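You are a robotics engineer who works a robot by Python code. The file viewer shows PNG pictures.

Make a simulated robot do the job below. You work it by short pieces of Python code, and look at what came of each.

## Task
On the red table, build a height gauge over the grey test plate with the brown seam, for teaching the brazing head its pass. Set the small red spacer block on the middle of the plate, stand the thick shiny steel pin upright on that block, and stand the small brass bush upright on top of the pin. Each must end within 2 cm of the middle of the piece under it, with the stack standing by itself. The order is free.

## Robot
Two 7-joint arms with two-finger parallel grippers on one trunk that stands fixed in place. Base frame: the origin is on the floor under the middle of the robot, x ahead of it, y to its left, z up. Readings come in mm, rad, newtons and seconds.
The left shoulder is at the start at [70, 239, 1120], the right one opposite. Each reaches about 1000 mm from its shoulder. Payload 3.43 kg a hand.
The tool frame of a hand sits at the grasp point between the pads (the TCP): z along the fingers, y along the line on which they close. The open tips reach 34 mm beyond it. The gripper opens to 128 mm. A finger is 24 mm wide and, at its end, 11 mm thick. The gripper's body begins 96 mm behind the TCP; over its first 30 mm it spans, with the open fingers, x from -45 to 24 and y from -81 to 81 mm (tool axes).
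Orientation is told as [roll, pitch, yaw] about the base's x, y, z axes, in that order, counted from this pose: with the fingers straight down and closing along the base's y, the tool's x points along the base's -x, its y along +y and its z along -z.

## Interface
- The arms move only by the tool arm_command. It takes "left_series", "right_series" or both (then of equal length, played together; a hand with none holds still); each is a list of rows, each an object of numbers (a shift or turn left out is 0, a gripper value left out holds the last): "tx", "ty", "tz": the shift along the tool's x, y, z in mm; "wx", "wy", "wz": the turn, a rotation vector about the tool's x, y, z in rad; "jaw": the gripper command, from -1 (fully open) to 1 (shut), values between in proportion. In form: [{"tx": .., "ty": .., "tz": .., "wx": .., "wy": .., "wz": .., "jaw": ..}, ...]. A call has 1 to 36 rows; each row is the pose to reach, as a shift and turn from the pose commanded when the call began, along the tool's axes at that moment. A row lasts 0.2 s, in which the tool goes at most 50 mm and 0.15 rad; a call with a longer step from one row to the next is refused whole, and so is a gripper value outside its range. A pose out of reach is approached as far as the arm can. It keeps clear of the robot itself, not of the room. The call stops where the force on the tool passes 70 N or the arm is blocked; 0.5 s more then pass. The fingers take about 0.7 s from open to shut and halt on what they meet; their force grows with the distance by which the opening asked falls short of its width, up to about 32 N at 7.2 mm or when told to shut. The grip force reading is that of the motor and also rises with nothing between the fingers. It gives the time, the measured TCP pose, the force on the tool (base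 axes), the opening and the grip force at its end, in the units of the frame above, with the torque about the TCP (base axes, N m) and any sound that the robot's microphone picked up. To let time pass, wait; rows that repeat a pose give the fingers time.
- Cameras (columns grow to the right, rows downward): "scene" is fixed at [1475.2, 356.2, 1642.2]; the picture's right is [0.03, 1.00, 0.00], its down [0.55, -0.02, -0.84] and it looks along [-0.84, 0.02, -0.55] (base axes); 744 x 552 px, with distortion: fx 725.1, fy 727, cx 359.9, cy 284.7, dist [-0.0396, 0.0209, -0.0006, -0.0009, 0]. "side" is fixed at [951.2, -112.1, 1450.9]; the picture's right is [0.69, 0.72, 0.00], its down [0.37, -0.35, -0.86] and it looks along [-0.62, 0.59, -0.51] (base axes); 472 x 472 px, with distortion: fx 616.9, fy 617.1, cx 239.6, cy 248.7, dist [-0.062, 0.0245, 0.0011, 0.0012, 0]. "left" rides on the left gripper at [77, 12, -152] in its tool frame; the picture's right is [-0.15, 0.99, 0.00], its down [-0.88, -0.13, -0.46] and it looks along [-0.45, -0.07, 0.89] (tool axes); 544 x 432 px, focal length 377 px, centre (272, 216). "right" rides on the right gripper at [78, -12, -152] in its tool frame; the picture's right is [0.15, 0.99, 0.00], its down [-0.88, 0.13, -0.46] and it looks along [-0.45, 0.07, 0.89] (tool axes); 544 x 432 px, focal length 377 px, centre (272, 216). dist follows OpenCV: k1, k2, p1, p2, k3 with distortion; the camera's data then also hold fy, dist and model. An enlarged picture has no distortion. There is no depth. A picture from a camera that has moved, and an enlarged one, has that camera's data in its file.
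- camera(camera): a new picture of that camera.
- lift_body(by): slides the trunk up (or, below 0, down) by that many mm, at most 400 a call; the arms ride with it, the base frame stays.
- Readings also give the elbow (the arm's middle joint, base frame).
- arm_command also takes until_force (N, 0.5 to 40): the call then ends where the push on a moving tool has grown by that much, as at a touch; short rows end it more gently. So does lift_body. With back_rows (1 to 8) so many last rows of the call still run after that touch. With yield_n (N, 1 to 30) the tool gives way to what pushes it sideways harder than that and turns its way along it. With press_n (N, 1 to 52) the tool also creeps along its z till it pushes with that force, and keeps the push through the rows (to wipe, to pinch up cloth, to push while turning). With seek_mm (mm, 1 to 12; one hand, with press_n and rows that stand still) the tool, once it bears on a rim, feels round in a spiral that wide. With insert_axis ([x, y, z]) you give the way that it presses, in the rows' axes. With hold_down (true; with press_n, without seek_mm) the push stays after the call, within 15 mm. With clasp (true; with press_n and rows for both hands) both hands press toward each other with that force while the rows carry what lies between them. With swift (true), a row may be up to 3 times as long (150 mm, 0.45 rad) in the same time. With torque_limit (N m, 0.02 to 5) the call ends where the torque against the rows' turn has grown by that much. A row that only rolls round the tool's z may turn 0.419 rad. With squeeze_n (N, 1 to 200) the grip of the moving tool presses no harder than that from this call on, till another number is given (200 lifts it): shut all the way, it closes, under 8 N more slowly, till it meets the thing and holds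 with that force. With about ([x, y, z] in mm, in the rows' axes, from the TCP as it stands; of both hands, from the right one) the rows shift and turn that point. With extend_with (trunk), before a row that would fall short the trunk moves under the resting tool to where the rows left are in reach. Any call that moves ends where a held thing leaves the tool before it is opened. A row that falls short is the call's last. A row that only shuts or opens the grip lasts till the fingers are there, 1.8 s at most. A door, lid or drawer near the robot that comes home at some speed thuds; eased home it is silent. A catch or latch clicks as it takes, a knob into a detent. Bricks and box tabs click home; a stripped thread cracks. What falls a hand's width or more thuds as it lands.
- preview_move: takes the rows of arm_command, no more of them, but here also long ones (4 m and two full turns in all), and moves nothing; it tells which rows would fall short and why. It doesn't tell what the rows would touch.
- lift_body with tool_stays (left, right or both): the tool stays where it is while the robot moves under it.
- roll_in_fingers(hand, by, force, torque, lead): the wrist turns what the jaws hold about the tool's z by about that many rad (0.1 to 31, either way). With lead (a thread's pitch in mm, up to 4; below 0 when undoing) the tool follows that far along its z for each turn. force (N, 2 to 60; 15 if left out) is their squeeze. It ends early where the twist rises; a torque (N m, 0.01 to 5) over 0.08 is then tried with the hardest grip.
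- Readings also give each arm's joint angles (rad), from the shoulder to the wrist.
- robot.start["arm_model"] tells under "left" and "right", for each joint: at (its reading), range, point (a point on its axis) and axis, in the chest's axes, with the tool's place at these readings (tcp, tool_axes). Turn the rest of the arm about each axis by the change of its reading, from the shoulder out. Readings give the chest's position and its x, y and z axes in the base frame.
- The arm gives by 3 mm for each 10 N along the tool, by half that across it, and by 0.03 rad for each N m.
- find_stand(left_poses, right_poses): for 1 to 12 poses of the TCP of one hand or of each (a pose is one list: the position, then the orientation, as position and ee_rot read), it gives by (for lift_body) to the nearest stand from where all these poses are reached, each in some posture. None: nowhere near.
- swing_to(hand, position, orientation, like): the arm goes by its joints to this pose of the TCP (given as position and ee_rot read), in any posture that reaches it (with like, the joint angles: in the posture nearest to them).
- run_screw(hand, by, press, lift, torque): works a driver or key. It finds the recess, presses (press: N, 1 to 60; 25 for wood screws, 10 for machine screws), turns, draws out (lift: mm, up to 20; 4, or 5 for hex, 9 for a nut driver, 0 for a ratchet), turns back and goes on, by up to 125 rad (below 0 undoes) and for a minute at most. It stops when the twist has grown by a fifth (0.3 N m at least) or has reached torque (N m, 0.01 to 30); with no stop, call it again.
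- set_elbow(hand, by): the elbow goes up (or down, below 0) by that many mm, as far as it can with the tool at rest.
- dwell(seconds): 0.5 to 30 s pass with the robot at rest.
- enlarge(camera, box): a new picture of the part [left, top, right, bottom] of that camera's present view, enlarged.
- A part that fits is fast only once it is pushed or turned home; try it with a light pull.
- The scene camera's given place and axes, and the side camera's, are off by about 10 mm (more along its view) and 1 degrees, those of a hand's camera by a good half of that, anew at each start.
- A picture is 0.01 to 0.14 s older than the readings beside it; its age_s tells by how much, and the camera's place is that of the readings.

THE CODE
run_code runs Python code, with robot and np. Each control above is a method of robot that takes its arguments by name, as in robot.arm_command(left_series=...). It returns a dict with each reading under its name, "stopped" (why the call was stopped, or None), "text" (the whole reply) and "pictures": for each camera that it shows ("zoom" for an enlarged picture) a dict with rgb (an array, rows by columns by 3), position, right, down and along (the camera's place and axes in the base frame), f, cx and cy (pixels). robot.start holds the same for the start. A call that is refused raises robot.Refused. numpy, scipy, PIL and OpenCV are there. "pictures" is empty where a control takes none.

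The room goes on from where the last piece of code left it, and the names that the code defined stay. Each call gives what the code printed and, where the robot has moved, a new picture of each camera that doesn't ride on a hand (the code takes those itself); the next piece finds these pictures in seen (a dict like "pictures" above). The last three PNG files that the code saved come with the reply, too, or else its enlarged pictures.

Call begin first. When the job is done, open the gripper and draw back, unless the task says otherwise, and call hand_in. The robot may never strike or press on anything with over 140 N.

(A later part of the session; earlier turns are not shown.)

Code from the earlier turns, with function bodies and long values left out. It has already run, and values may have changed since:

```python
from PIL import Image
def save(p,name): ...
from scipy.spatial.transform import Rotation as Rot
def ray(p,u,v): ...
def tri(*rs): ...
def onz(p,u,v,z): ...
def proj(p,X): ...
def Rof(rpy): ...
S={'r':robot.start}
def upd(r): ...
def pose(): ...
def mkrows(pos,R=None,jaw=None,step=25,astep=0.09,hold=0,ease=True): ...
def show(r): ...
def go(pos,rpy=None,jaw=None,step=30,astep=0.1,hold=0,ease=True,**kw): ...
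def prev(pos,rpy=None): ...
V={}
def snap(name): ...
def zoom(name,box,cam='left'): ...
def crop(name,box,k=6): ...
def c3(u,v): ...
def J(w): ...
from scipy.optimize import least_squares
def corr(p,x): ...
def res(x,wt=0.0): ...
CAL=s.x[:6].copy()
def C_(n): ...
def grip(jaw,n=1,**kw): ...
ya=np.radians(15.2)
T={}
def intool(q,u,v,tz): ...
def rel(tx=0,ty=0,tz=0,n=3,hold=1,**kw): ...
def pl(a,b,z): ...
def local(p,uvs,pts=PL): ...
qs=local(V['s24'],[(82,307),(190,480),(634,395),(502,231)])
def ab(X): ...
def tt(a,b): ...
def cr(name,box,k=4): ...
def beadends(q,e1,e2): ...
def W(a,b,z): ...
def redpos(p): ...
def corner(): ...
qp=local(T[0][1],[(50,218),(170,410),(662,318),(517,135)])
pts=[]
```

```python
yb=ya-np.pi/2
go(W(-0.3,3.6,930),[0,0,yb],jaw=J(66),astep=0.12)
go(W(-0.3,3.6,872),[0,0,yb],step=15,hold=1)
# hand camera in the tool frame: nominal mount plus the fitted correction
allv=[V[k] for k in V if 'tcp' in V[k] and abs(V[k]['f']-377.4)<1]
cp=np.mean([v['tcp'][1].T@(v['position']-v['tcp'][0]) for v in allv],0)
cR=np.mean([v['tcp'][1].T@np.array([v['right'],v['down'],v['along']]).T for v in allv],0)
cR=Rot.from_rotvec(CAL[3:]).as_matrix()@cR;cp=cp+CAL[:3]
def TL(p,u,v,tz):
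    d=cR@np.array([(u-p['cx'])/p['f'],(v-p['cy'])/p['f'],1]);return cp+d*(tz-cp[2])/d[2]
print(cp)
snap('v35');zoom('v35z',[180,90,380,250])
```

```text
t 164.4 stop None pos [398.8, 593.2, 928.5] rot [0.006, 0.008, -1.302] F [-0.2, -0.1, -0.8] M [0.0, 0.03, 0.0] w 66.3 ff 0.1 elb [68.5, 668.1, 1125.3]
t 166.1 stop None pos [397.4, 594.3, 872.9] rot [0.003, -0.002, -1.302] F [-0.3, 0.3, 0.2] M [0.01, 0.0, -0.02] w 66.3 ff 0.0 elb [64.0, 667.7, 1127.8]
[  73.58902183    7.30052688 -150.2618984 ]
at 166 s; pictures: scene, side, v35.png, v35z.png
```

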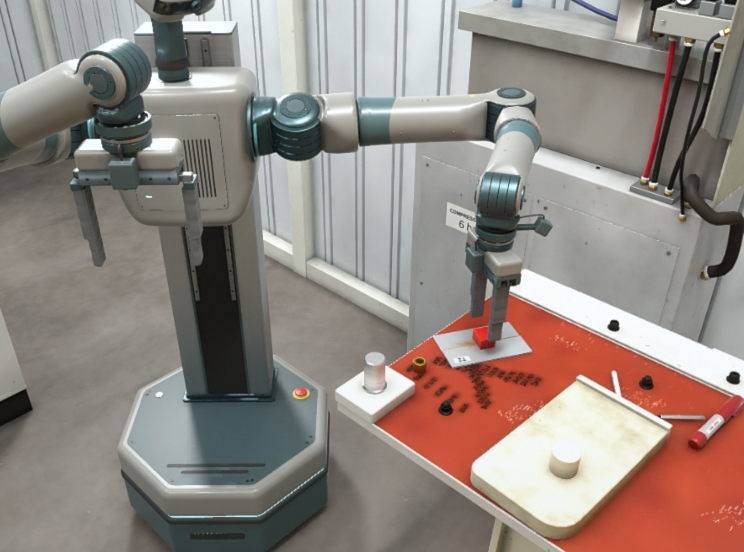

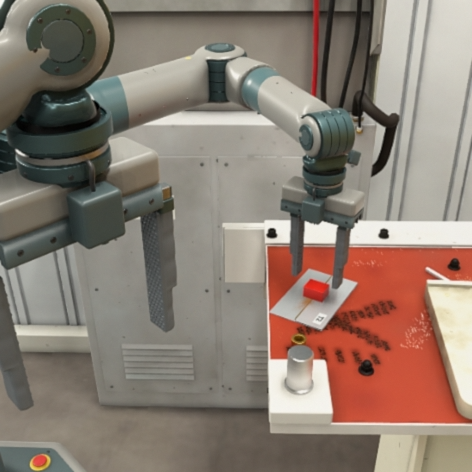

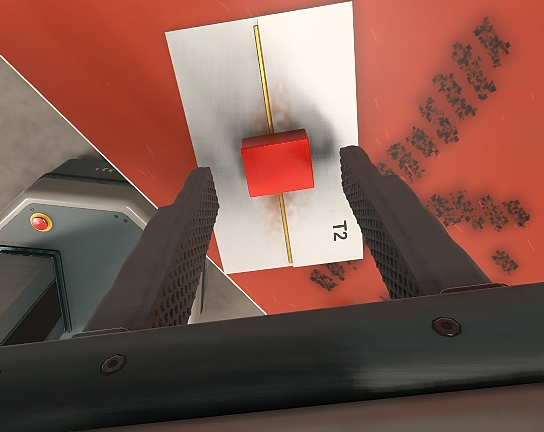

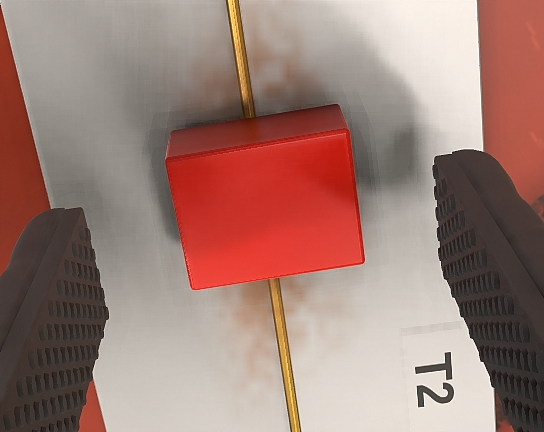

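```python
P=np.array([TL(V['v35z'],*a_,48.9) for a_ in [(165,158),(350,128),(365,263),(191,290)]]);print(P.round(1),P.mean(0))
m=P.mean(0)
rel(float(m[0]),float(m[1]),31.5,n=8,hold=0,until_force=4)
grip(1,6,squeeze_n=12)
rel(0,0,-30,n=5,hold=0)
go(W(16,0,872),[0,0,ya],astep=0.12,hold=1)
snap('v36');zoom('v36z',[180,90,380,250])
```

```text
[[ 14.8 -17.7  48.9]
 [ 15.4  19.8  48.9]
 [-14.1  20.   48.9]
 [-14.8 -17.5  48.9]] [ 0.32306524  1.17401561 48.9       ]
t 168.2 stop None pos [398.6, 594.6, 840.8] rot [0.001, -0.002, -1.302] F [0.1, -0.8, -0.4] M [0.01, -0.04, 0.04] w 66.3 ff 0.1 elb [66.9, 669.3, 1122.3]
t 172.0 stop None pos [398.0, 595.4, 841.1] rot [-0.003, -0.007, -1.303] F [-0.7, 0.0, 0.0] M [0.01, -0.02, 0.0] w 37.4 ff 10.2 elb [69.0, 671.3, 1122.5]
t 174.4 stop None pos [398.7, 594.5, 871.4] rot [0.002, -0.005, -1.303] F [-1.1, 0.0, -0.5] M [0.0, 0.01, -0.02] w 37.4 ff 9.4 elb [65.5, 671.4, 1127.7]
t 179.8 stop None pos [413.0, 596.3, 870.9] rot [0.0, 0.003, 0.262] F [-0.9, -1.0, -0.3] M [-0.03, 0.0, -0.03] w 37.4 ff 9.8 elb [79.5, 667.7, 1118.3]
at 180 s; pictures: scene, side, v36.png, v36z.png
```

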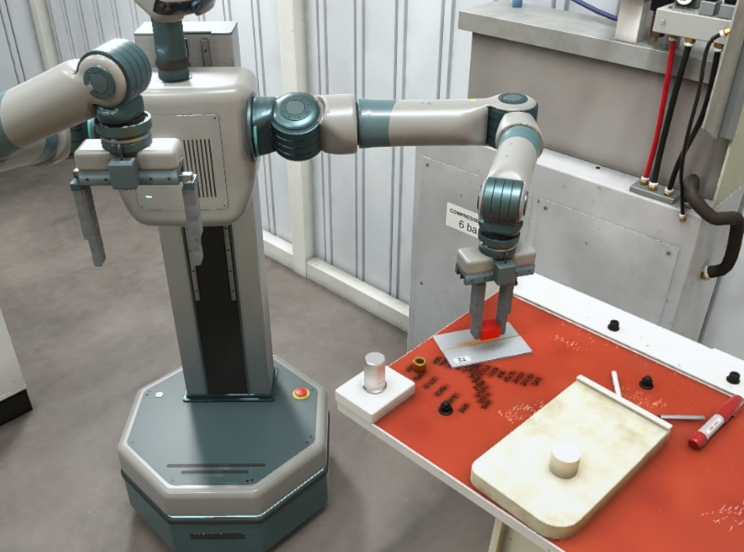

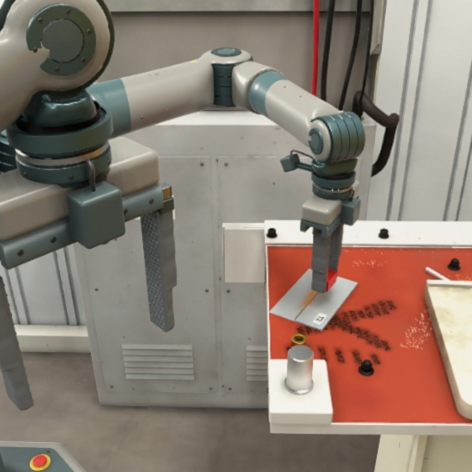

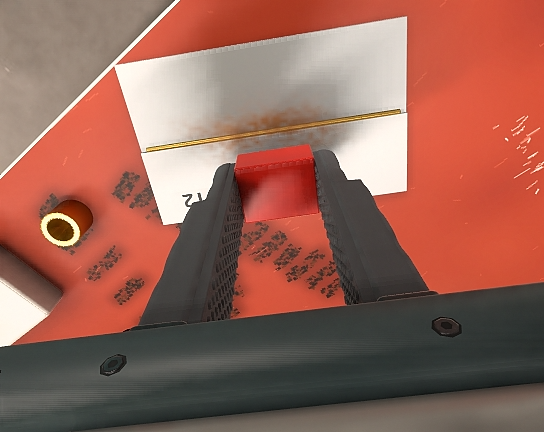

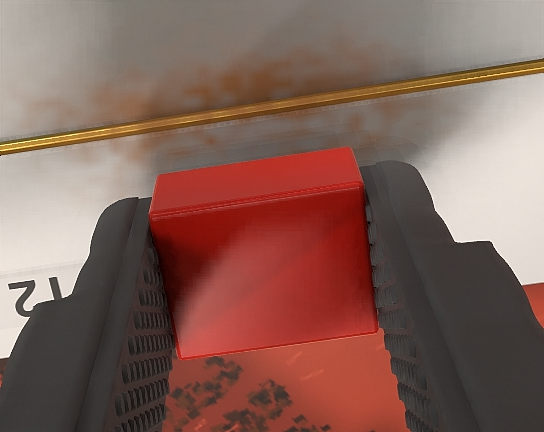

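```python
p=V['v36z']
print('block top',TL(p,150,214,17),TL(p,362,182,17),TL(p,379,332,17),TL(p,179,360,17))
print('block bottom',TL(p,158,175,39),TL(p,351,147,39))
p=V['v36']
print('bead',TL(p,146,149,69),TL(p,401,111,69),'step',TL(p,141,152,69),TL(p,408,113,69))
rel(0,0,26,n=8,hold=2,until_force=3)
snap('v37');zoom('v37z',[180,90,380,250])
```

```text
block top [ 14.70215733 -18.07844247  17.        ] [15.04266747 18.90639734 17.        ] [-14.13759678  19.24576967  17.        ] [-14.44274036 -18.22243308  17.        ]
block bottom [ 14.55249091 -18.37451832  39.        ] [14.5826083  19.02439909 39.        ]
bead [ 16.8390008  -76.03632751  69.        ] [17.05695449 74.88182441 69.        ] step [ 15.48471482 -79.55212353  69.        ] [15.32058106 78.87779326 69.        ]
t 182.4 stop None pos [413.7, 596.4, 844.3] rot [0.002, 0.005, 0.26] F [-0.1, 0.5, -0.7] M [0.01, 0.02, 0.02] w 37.4 ff 9.9 elb [84.3, 670.9, 1115.6]
at 182 s; pictures: scene, side, v37.png, v37z.png
```

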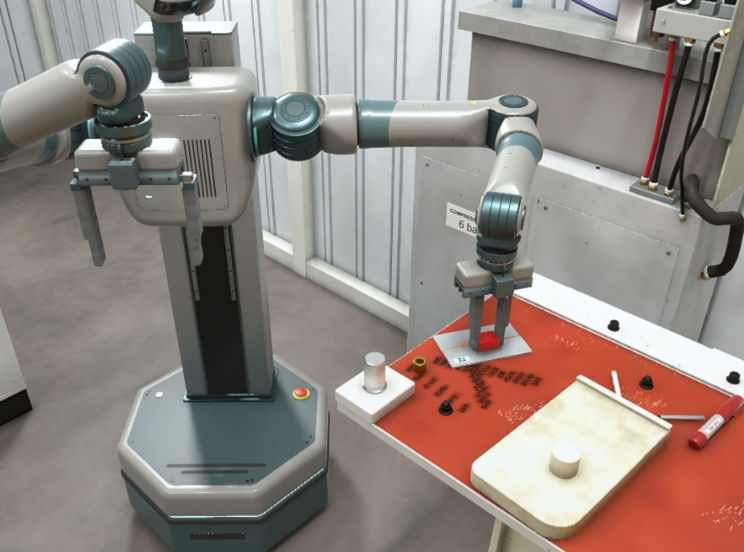

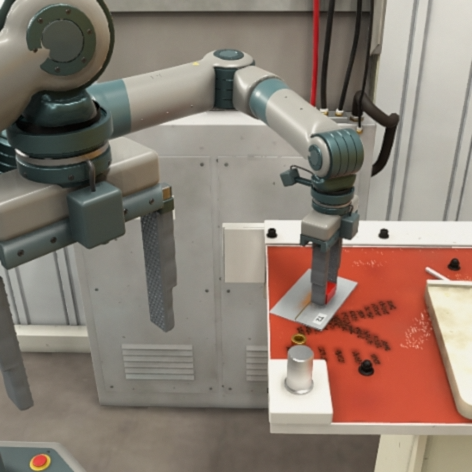

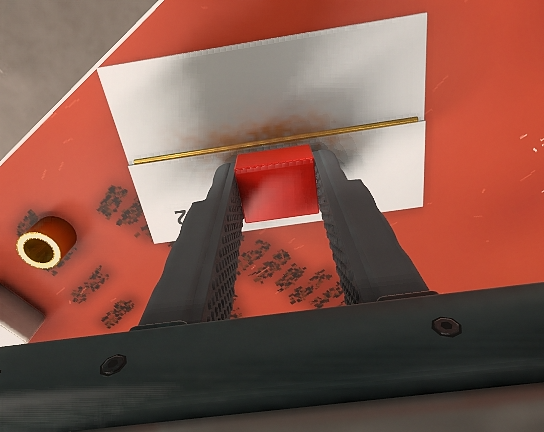

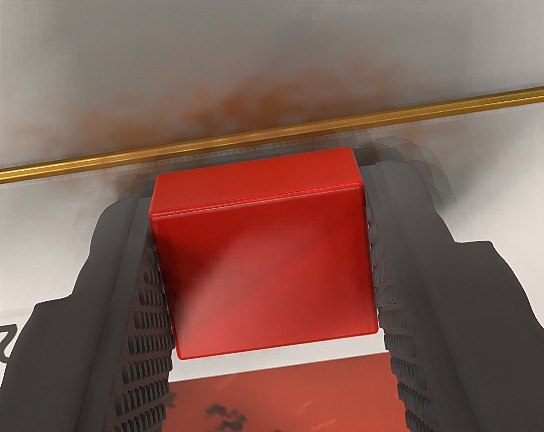

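```python
rel(1.0,-0.3,0,n=2,hold=2)
r=rel(0,0,7,n=14,hold=0,until_force=2)
snap('v38');zoom('v38z',[180,90,380,250])
```

```text
t 183.8 stop None pos [412.6, 595.3, 845.4] rot [-0.004, 0.001, 0.263] F [-0.2, -0.8, -0.1] M [-0.01, 0.0, 0.03] w 37.4 ff 9.2 elb [82.0, 668.6, 1117.3]
t 186.9 stop stopped in row 13 (left hand): the force on the tool changed by as much as was asked; the commanded pose now lies on the row's line, as far along as the tool got pos [410.5, 596.1, 839.9] rot [-0.002, 0.001, 0.261] F [1.5, 0.5, 1.3] M [0.03, 0.0, 0.01] w 37.4 ff 9.1 elb [82.0, 668.6, 1117.3]
at 187 s; pictures: scene, side, v38.png, v38z.png
```

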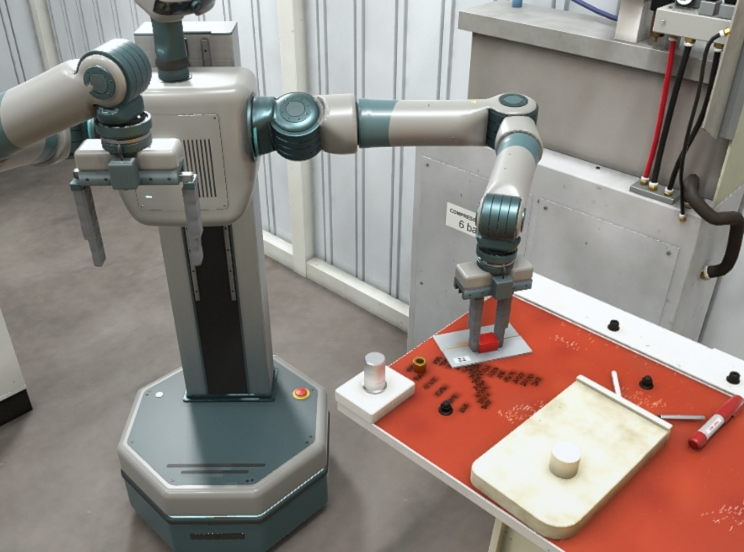

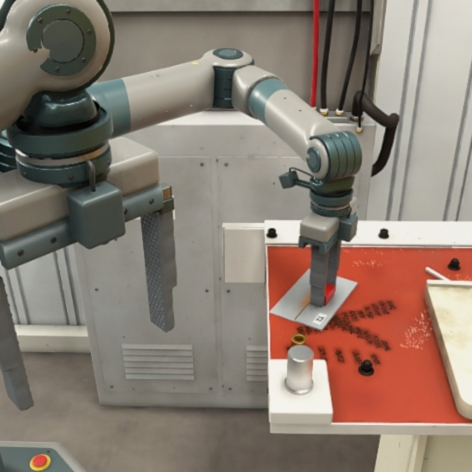

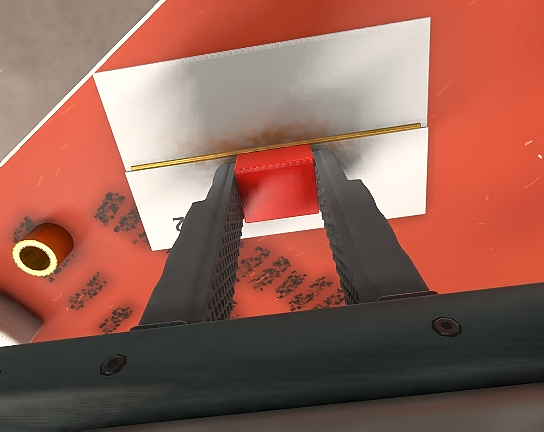

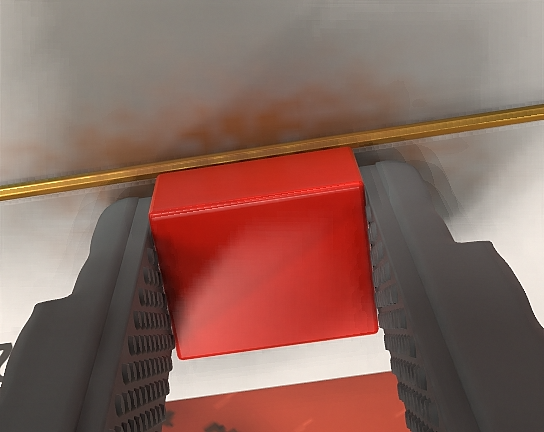

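```python
rel(-1.1,0,-1.0,n=2,hold=3)
r=rel(0,0,3,n=8,hold=0,until_force=1.5)
snap('v39');zoom('v39z',[180,90,380,250])
```

```text
t 187.9 stop None pos [413.3, 595.8, 841.6] rot [0.001, 0.002, 0.261] F [-0.5, -0.3, -0.3] M [0.02, 0.0, 0.02] w 37.4 ff 9.4 elb [82.8, 664.4, 1117.2]
t 189.7 stop stopped in row 6 (left hand): the force on the tool changed by as much as was asked; the commanded pose now lies on the row's line, as far along as the tool got pos [412.6, 596.9, 840.6] rot [0.001, 0.006, 0.263] F [-0.1, 0.6, 1.7] M [0.01, -0.07, -0.02] w 37.4 ff 10.0 elb [82.8, 664.4, 1117.2]
at 190 s; pictures: scene, side, v39.png, v39z.png
```

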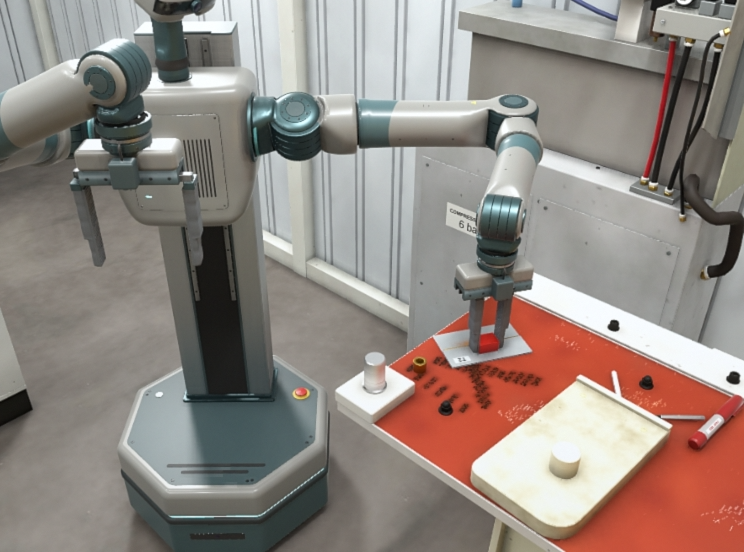

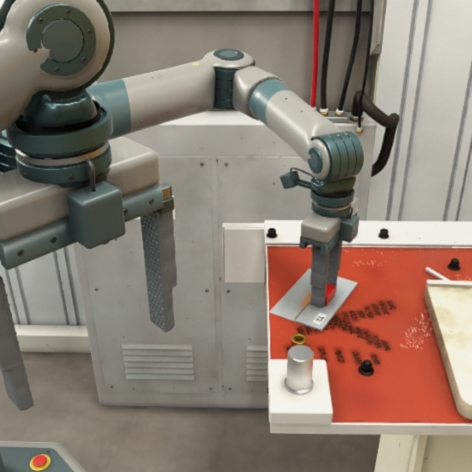

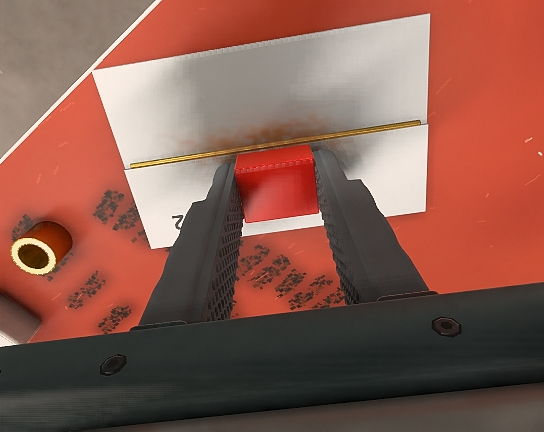

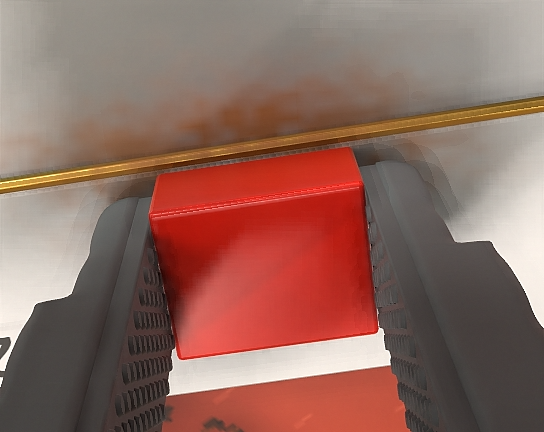

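```python
grip(J(66),4)
rel(0,0,-50,n=6,hold=2)
snap('v40');zoom('v40z',[180,90,380,250])
go(W(15,0,955),[0,0,ya],jaw=J(70))
go([540.6,385.3,945],[0,0,ya],hold=1)
zoom('s40',[425,280,545,380],'scene');zoom('d40',[270,230,370,330],'side');save(V['v40z'],'v40z.png')
```

```text
t 190.8 stop None pos [412.8, 596.9, 840.1] rot [0.001, 0.007, 0.263] F [0.2, -0.3, -0.5] M [-0.02, 0.02, 0.02] w 66.4 ff 0.0 elb [83.6, 669.8, 1115.4]
t 192.5 stop None pos [413.4, 597.1, 891.4] rot [0.001, 0.007, 0.263] F [0.1, 0.1, 1.0] M [0.0, -0.04, 0.02] w 66.4 ff 0.0 elb [81.4, 668.1, 1122.1]
t 193.8 stop None pos [413.3, 595.1, 955.4] rot [-0.003, -0.003, 0.261] F [0.3, 0.5, -0.1] M [0.03, -0.06, 0.01] w 70.7 ff 0.0 elb [89.3, 667.0, 1121.5]
t 196.7 stop None pos [541.6, 386.1, 944.5] rot [-0.001, 0.003, 0.268] F [-0.1, -0.5, -0.4] M [0.01, -0.02, 0.02] w 70.7 ff 0.0 elb [298.1, 602.9, 1088.0]
at 197 s; pictures: scene, side, s40.png, d40.png, v40z.png
```

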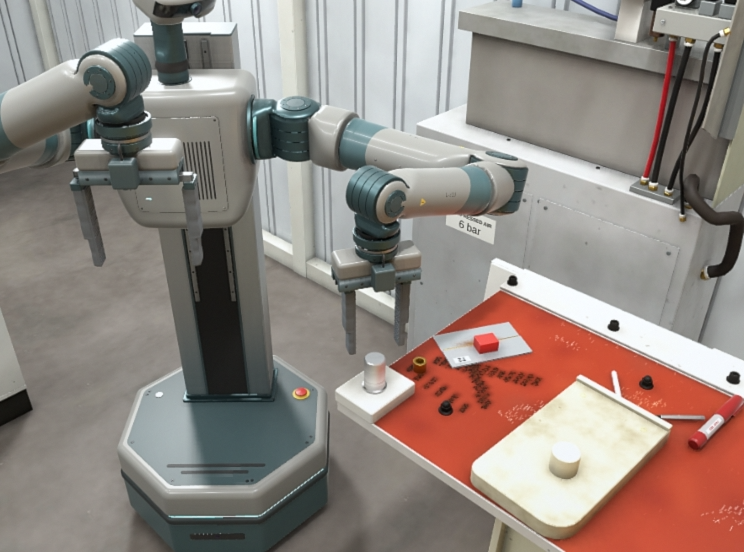

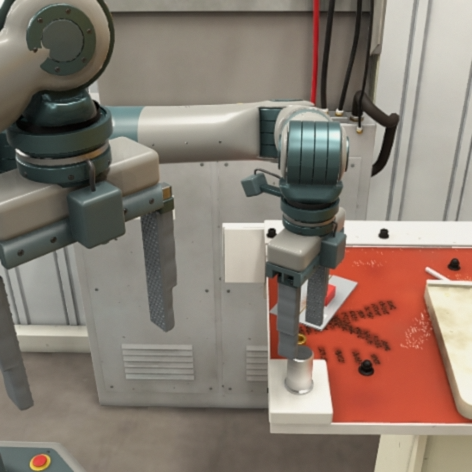

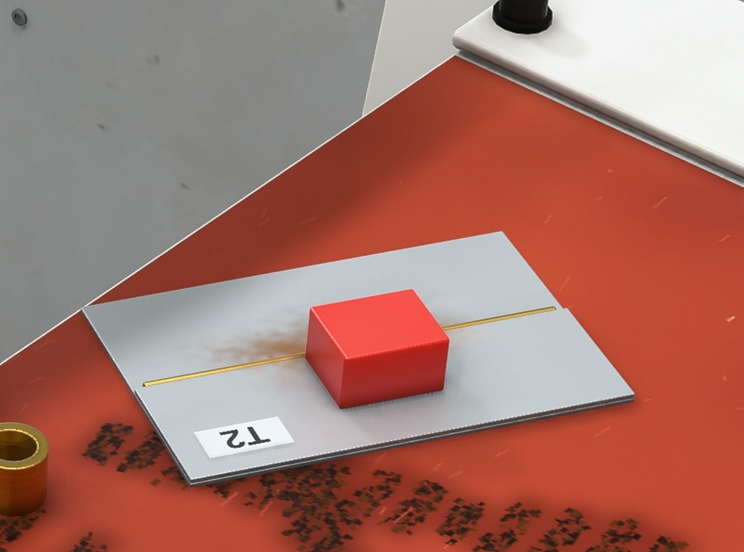

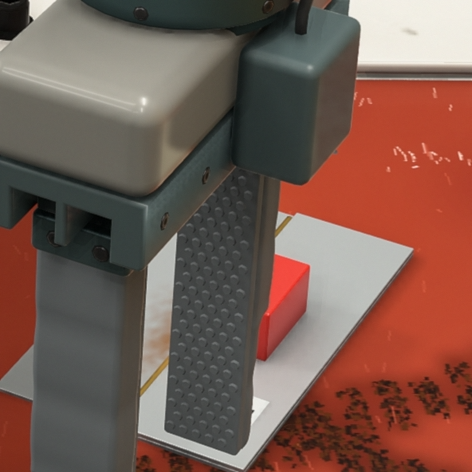

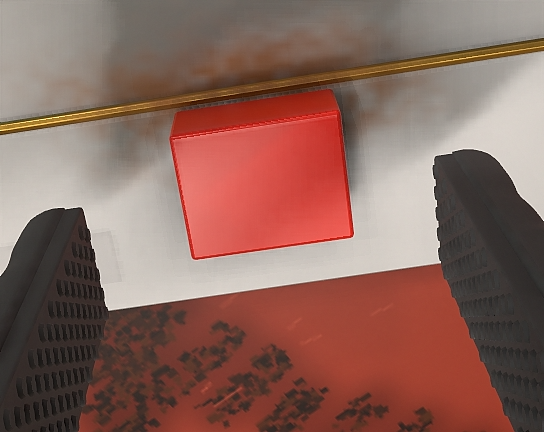

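```python
P=np.array([ab(onz(qs,*a_,824)) for a_ in [(310,307),(345,359),(449,339),(412,290)]]);print(P,P.mean(0))
go([543.0,386.1,872],[0,0,ya],until_force=5,step=10)
snap('v41');zoom('v41z',[180,120,380,280])
```

```text
[[ 8.00e-01 -1.83e+01  8.24e+02]
 [ 3.03e+01 -1.85e+01  8.24e+02]
 [ 3.00e+01  1.92e+01  8.24e+02]
 [ 1.60e+00  1.88e+01  8.24e+02]] [1.5675e+01 3.0000e-01 8.2400e+02]
t 200.3 stop None pos [542.7, 386.3, 870.8] rot [0.007, -0.001, 0.271] F [0.0, -0.7, -0.2] M [0.02, 0.02, -0.04] w 70.7 ff 0.1 elb [293.0, 607.0, 1056.2]
at 200 s; pictures: scene, side, v41.png, v41z.png
```

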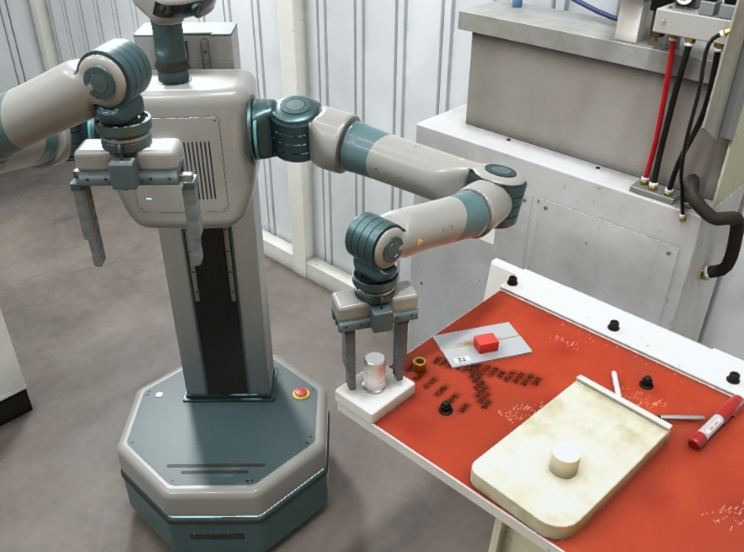

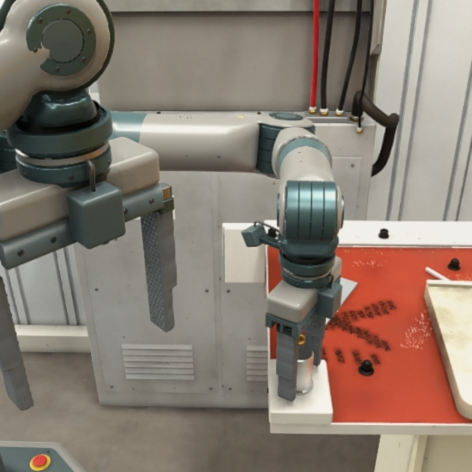

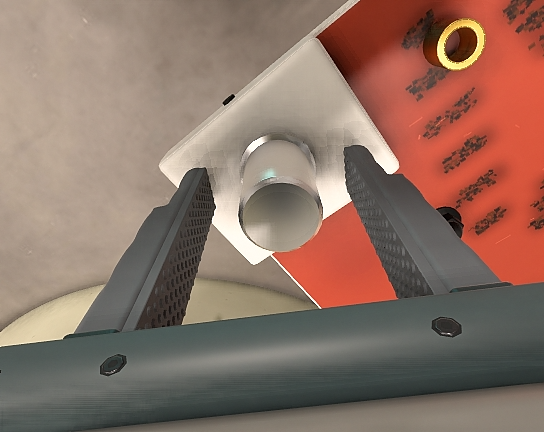

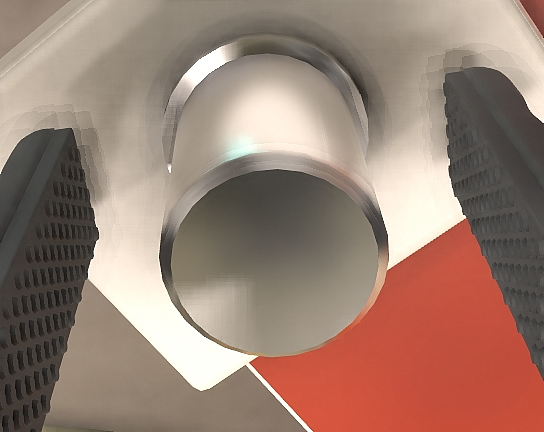

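```python
def circ(p,pts,tz):
    P=np.array([TL(p,*a_,tz)[:2] for a_ in pts])
    s=least_squares(lambda x:np.linalg.norm(P-x[:2],axis=1)-x[2],np.r_[P.mean(0),15]);return s.x.round(1)
print(circ(V['v41z'],[(275,169),(172,262),(378,255),(280,355),(205,195),(350,196)],-13.5))
grip(1,6,squeeze_n=30)
rel(0,0,-55,n=8,hold=0)
go(W(15.2,0.5,925),[0,0,ya],step=22)
go(W(15.2,0.5,888),[0,0,ya],step=12,hold=1)
p=pose()[0]
rel(0,0,float(p[2]-877),n=5,hold=2)
zoom('v42z',[180,90,380,250]);zoom('s42',[425,280,545,380],'scene');zoom('d42',[270,230,370,330],'side')
```

```text
[ 1.6  1.3 15.8]
t 202.0 stop None pos [542.2, 386.5, 870.3] rot [0.002, -0.004, 0.271] F [-1.0, 0.1, 0.1] M [-0.01, -0.06, 0.02] w 35.5 ff 31.8 elb [288.9, 609.7, 1059.0]
t 204.0 stop None pos [544.2, 385.9, 925.7] rot [0.002, -0.002, 0.271] F [0.3, 1.7, -4.5] M [0.0, 0.0, -0.02] w 35.5 ff 32.3 elb [292.7, 606.4, 1080.9]
t 207.8 stop None pos [411.5, 597.8, 925.2] rot [-0.003, -0.004, 0.261] F [0.7, 0.5, -4.5] M [-0.02, -0.03, -0.01] w 35.5 ff 32.2 elb [80.0, 667.0, 1112.9]
t 209.2 stop None pos [414.0, 597.0, 887.2] rot [-0.001, -0.004, 0.261] F [-0.8, 1.0, -5.0] M [-0.01, -0.02, 0.01] w 35.5 ff 32.1 elb [79.0, 667.1, 1115.1]
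t 210.6 stop None pos [413.5, 596.1, 876.5] rot [-0.001, -0.004, 0.261] F [0.1, 0.5, -5.3] M [0.01, -0.01, 0.01] w 35.5 ff 31.4 elb [79.0, 671.0, 1113.9]
at 211 s; pictures: scene, side, v42z.png, s42.png, d42.png
```

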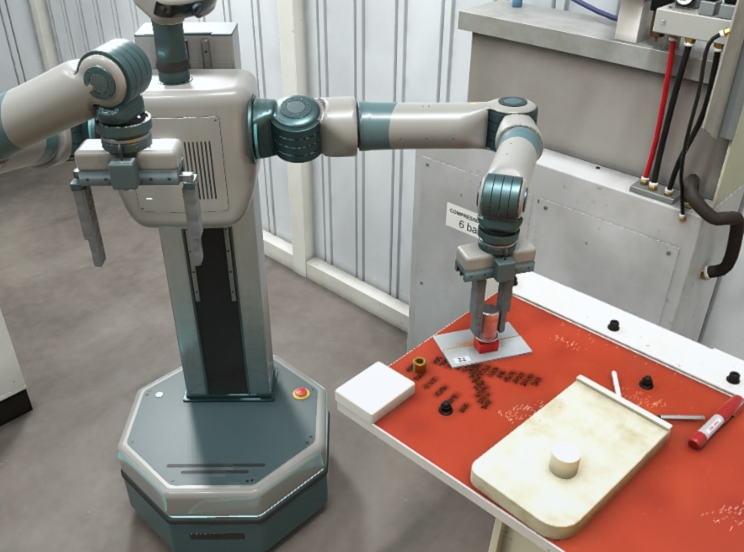

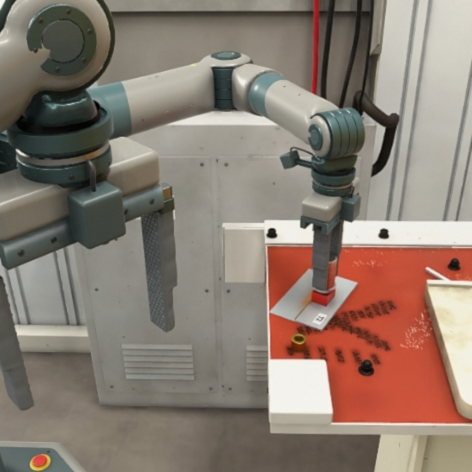

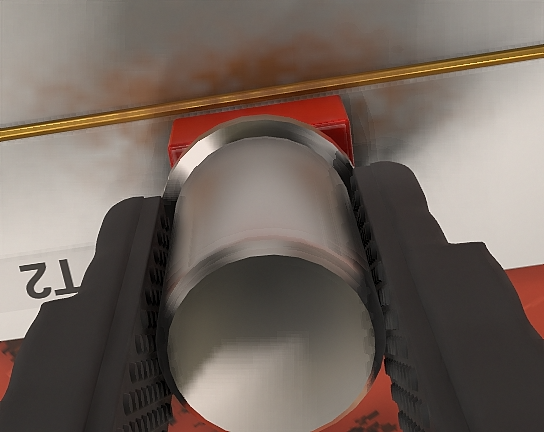

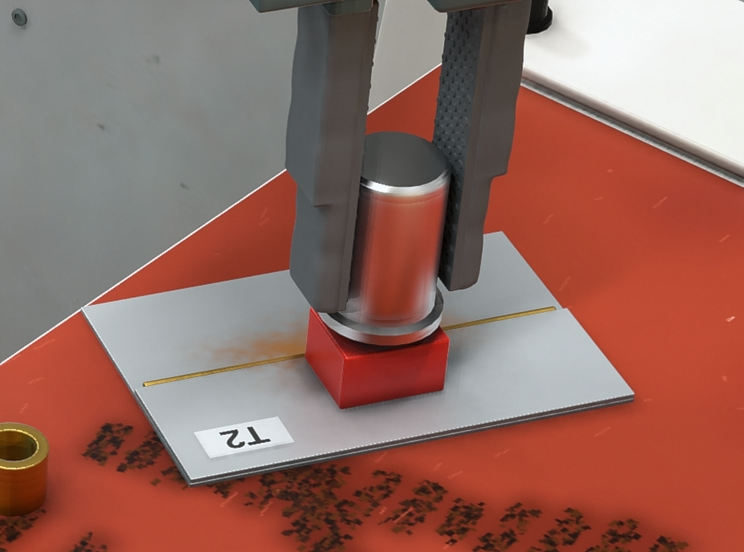

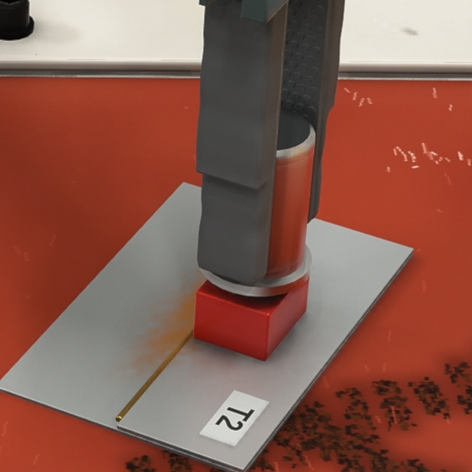

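```python
print('collar',tt((381.5,306),(258,265)))
print(redpos(V['d42']))
rel(0,0,3,n=3,hold=2)
for i in range(8):
    r=rel(0,0,0.9,n=2,hold=4)
    zz=robot.enlarge(camera='side',box=[270,230,370,330])['pictures']['zoom'];print(i,redpos(zz),r.get('left_mean force'))
    if r.get('left_mean force',r['left_force'])[2]>-2.5: break
zoom('s43',[425,280,545,380],'scene');zoom('d43',[270,230,370,330],'side')
```

```text
collar (array([ 1.680e+01, -2.000e-01,  8.314e+02]), [0.7, 0.7])
(194, 359, 261.9)
t 211.7 stop None pos [414.1, 595.3, 874.7] rot [-0.001, -0.004, 0.261] F [-0.2, -0.7, -5.0] M [0.0, -0.01, 0.01] w 35.5 ff 32.2 elb [79.0, 671.0, 1113.9]
t 213.0 stop None pos [414.4, 596.1, 873.3] rot [-0.001, -0.004, 0.261] F [-0.2, 0.8, -3.6] M [-0.01, 0.0, 0.0] w 35.5 ff 32.2 elb [79.0, 671.0, 1113.9]
0 (194, 358, 260.9) [0.05, -0.16, -4.46]
t 214.3 stop None pos [415.5, 596.0, 871.4] rot [-0.001, -0.004, 0.261] F [0.0, -0.3, -3.9] M [0.0, -0.02, -0.02] w 35.5 ff 31.8 elb [79.0, 671.0, 1113.9]
1 (194, 358, 260.9) [0.05, 0.2, -4.74]
t 215.6 stop None pos [415.5, 596.0, 871.4] rot [-0.001, -0.004, 0.261] F [0.9, -0.1, -5.0] M [-0.01, 0.03, 0.03] w 35.5 ff 31.5 elb [79.0, 671.0, 1113.9]
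2 (194, 358, 260.9) [0.1, 0.17, -4.4]
t 216.9 stop None pos [414.2, 596.2, 871.2] rot [-0.001, -0.004, 0.261] F [0.6, -0.1, -5.1] M [0.0, 0.01, 0.03] w 35.5 ff 31.5 elb [79.0, 671.0, 1113.9]
3 (194, 358, 260.9) [0.5, 0.0, -4.76]
t 218.2 stop None pos [413.7, 596.4, 870.6] rot [-0.001, -0.004, 0.261] F [-0.2, -0.4, -3.1] M [0.01, -0.01, 0.02] w 35.5 ff 32.1 elb [79.0, 671.0, 1113.9]
4 (193, 358, 260.9) [0.16, 0.31, -3.66]
t 219.5 stop None pos [415.6, 595.3, 870.5] rot [-0.001, -0.004, 0.261] F [-0.6, 0.2, -2.0] M [0.01, -0.01, -0.02] w 35.5 ff 32.0 elb [80.5, 671.2, 1112.1]
5 (194, 358, 261.0) [-0.54, 0.39, -1.96]
at 220 s; pictures: scene, side, s43.png, d43.png
```

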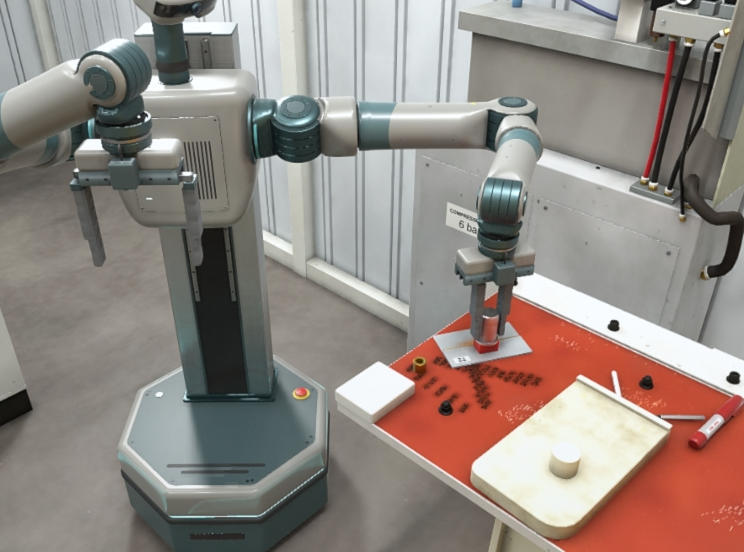

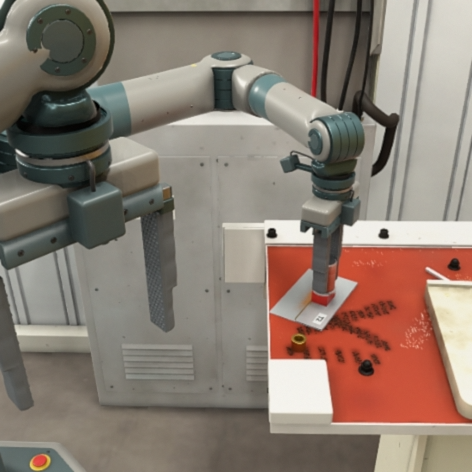

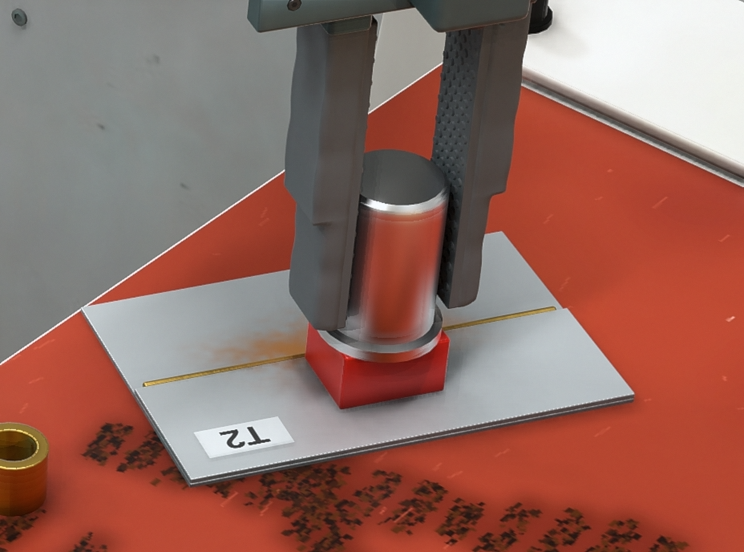

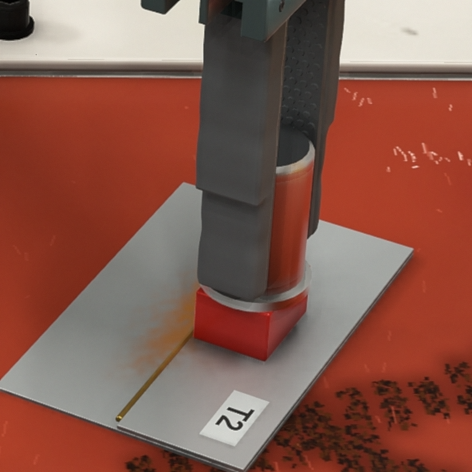

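```python
rows=[{'jaw':float(J(w))} for w in (38,42,46,46)]
r=upd(robot.arm_command(left_series=rows));show(r)
ims=[]
for i in range(4):
    a,b=corner();print(S['r']['time_s'],redpos(a),S['r']['left_force'])
    ims.append(np.vstack([a['rgb'][110:380,160:340],b['rgb'][130:420,290:470]]))
    r=upd(robot.dwell(seconds=2.0))
im=Image.fromarray(np.hstack(ims).astype(np.uint8));im.resize((im.width*2,im.height*2),Image.BICUBIC).save('seq.png')
```

```text
t 220.5 stop None pos [415.4, 595.1, 870.0] rot [-0.003, -0.002, 0.261] F [0.1, -0.4, 0.2] M [-0.06, 0.01, -0.01] w 46.3 ff 0.1 elb [80.5, 671.2, 1112.1]
220.5 (194, 359, 261.6) [0.1, -0.4, 0.2]
222.5 (194, 359, 261.5) [-0.4, 0.7, -0.5]
224.5 (194, 358, 261.0) [0.4, 0.0, -0.6]
226.5 (194, 359, 261.5) [0.0, -0.2, 0.3]
at 229 s; pictures: scene, side, seq.png
```

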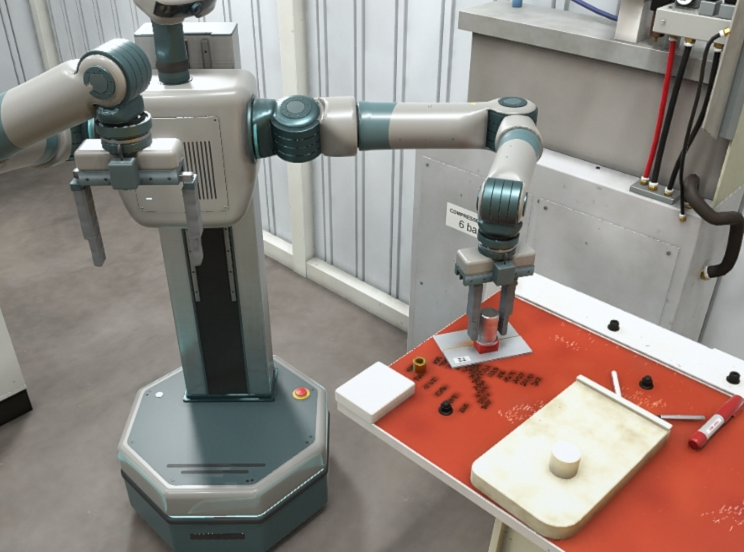

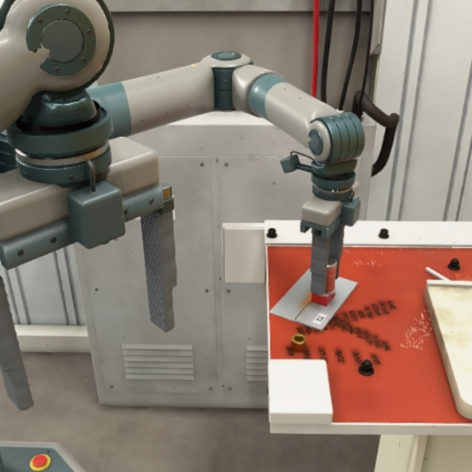

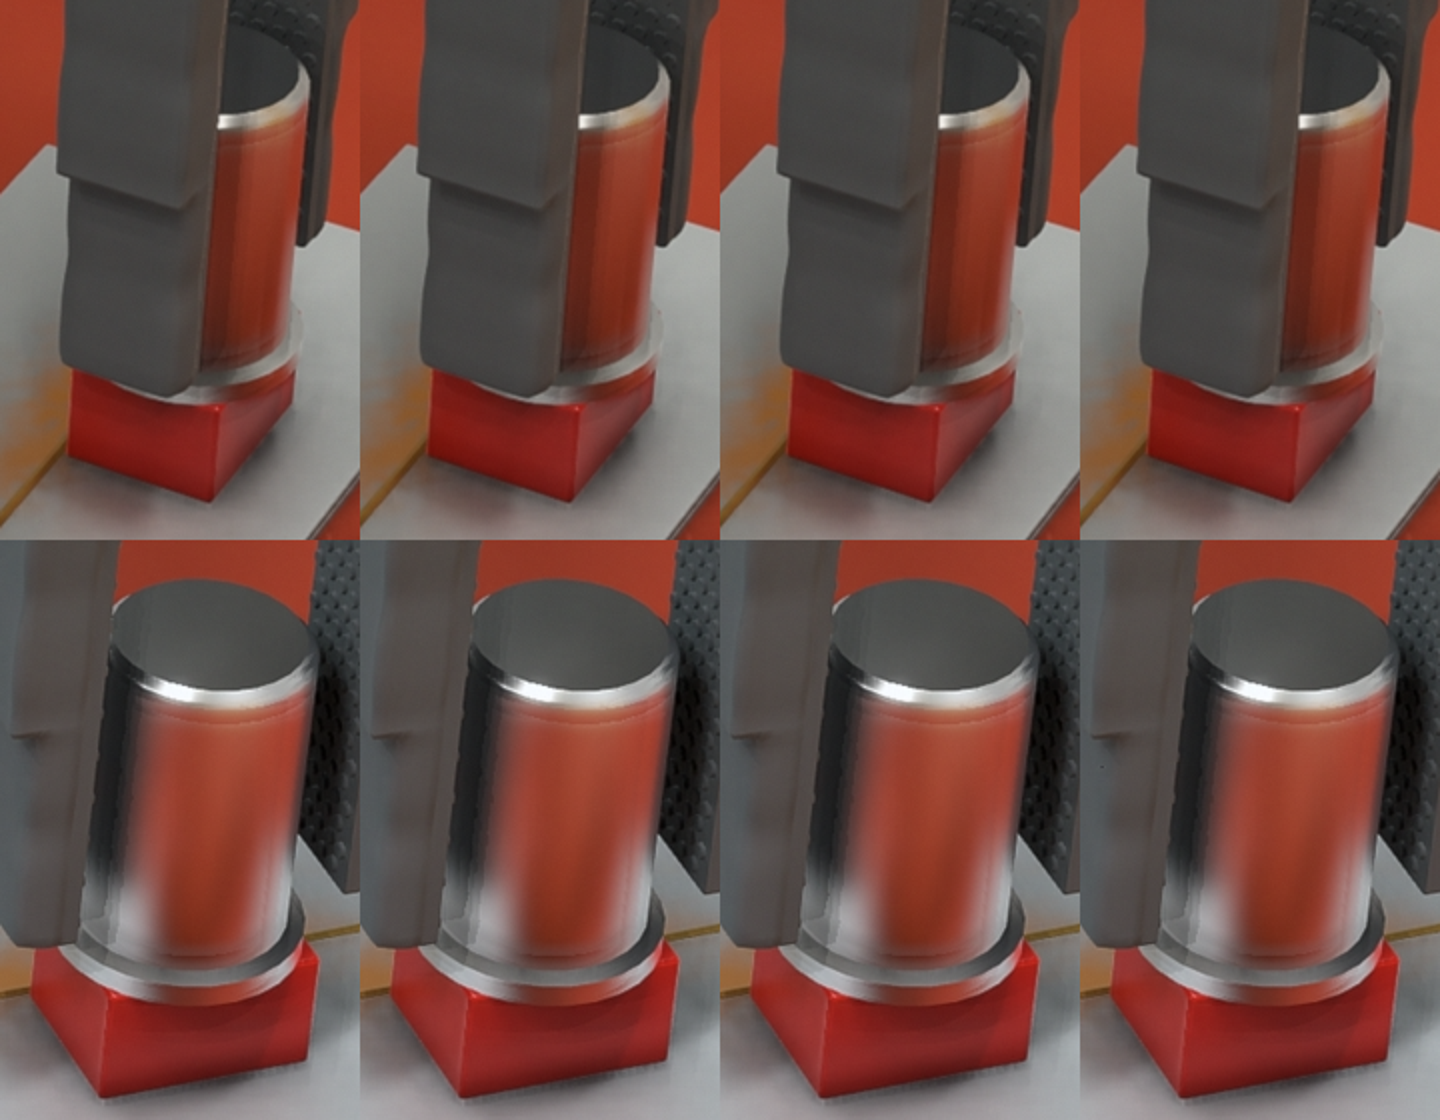

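```python
grip(J(75),3)
rel(0,0,-75,n=8,hold=1)
snap('v44');zoom('v44z',[180,90,380,250])
go([469.4,468.8,945],[0,0,ya],jaw=J(50))
go([469.4,468.8,872],[0,0,ya],step=20,hold=2)
snap('v45');zoom('v45z',[180,90,380,250]);save(V['v44z'],'v44z.png')
```

```text
t 229.5 stop None pos [415.0, 594.2, 868.8] rot [0.006, -0.005, 0.263] F [0.0, 0.4, 0.0] M [0.02, 0.03, -0.06] w 75.2 ff 0.1 elb [80.5, 667.5, 1111.7]
t 231.5 stop None pos [413.9, 594.0, 943.4] rot [0.006, -0.002, 0.262] F [-0.3, -0.2, 0.0] M [-0.05, 0.01, -0.01] w 75.2 ff 0.0 elb [87.9, 669.3, 1112.4]
t 233.4 stop None pos [471.1, 470.9, 947.5] rot [-0.002, 0.002, 0.271] F [0.2, 0.6, -0.1] M [-0.01, -0.02, 0.03] w 50.2 ff 0.1 elb [198.3, 650.6, 1095.5]
t 235.1 stop None pos [469.6, 468.1, 869.2] rot [-0.002, 0.005, 0.264] F [-0.1, 0.3, 0.3] M [-0.02, 0.0, 0.01] w 50.2 ff 0.1 elb [183.8, 648.2, 1076.6]
at 235 s; pictures: scene, side, v45.png, v45z.png, v44z.png
```

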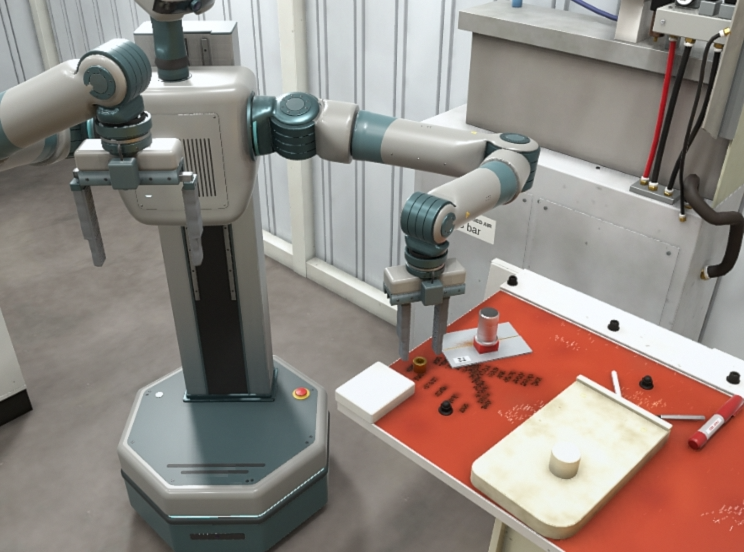

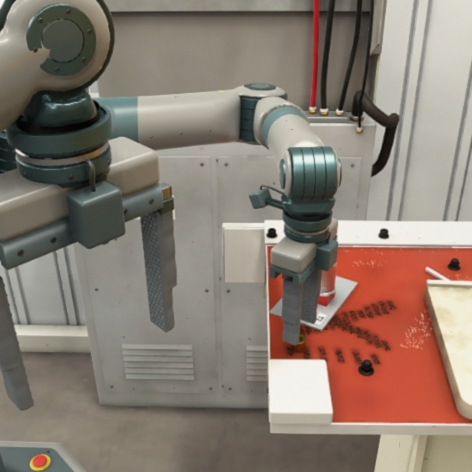

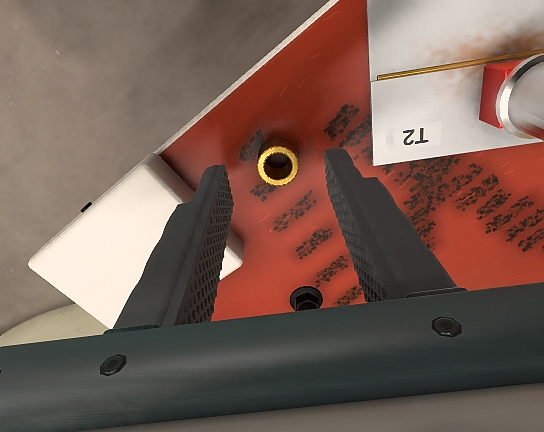

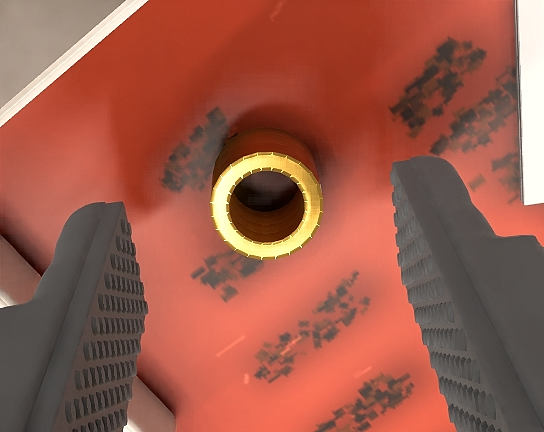

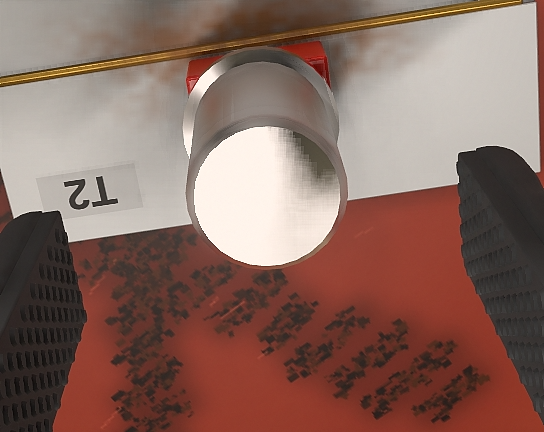

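```python
c=circ(V['v45z'],[(267,152),(211,206),(323,204),(268,258)],51.5);print(c)
cpin=circ(V['v44z'],[(266,126),(194,197),(340,194),(268,265)],59.5);print('pin',cpin)
t,R=V['v44z']['tcp'];PINT=t+R@np.r_[cpin[:2],59.5];print(PINT,ab(PINT))
rel(float(c[0]),float(c[1]),8,n=3,hold=0)
rel(0,0,25,n=10,hold=0,until_force=4)
snap('v46');zoom('v46z',[180,90,380,250])
```

```text
[ 0.6  1.2 11.7]
pin [-0.3  1.2 15.8]
[413.90140772 595.61236462 883.90898994] [ 1.550e+01 -2.000e-01  8.839e+02]
t 236.1 stop None pos [468.4, 468.6, 862.9] rot [-0.002, 0.005, 0.264] F [0.3, 0.3, 0.3] M [-0.01, 0.04, -0.01] w 50.2 ff 0.0 elb [184.9, 654.1, 1076.3]
t 238.5 stop None pos [467.1, 468.9, 837.1] rot [-0.002, 0.005, 0.264] F [0.4, -0.4, 0.1] M [0.01, 0.01, 0.01] w 50.2 ff 0.0 elb [180.9, 651.6, 1071.5]
at 238 s; pictures: scene, side, v46.png, v46z.png
```

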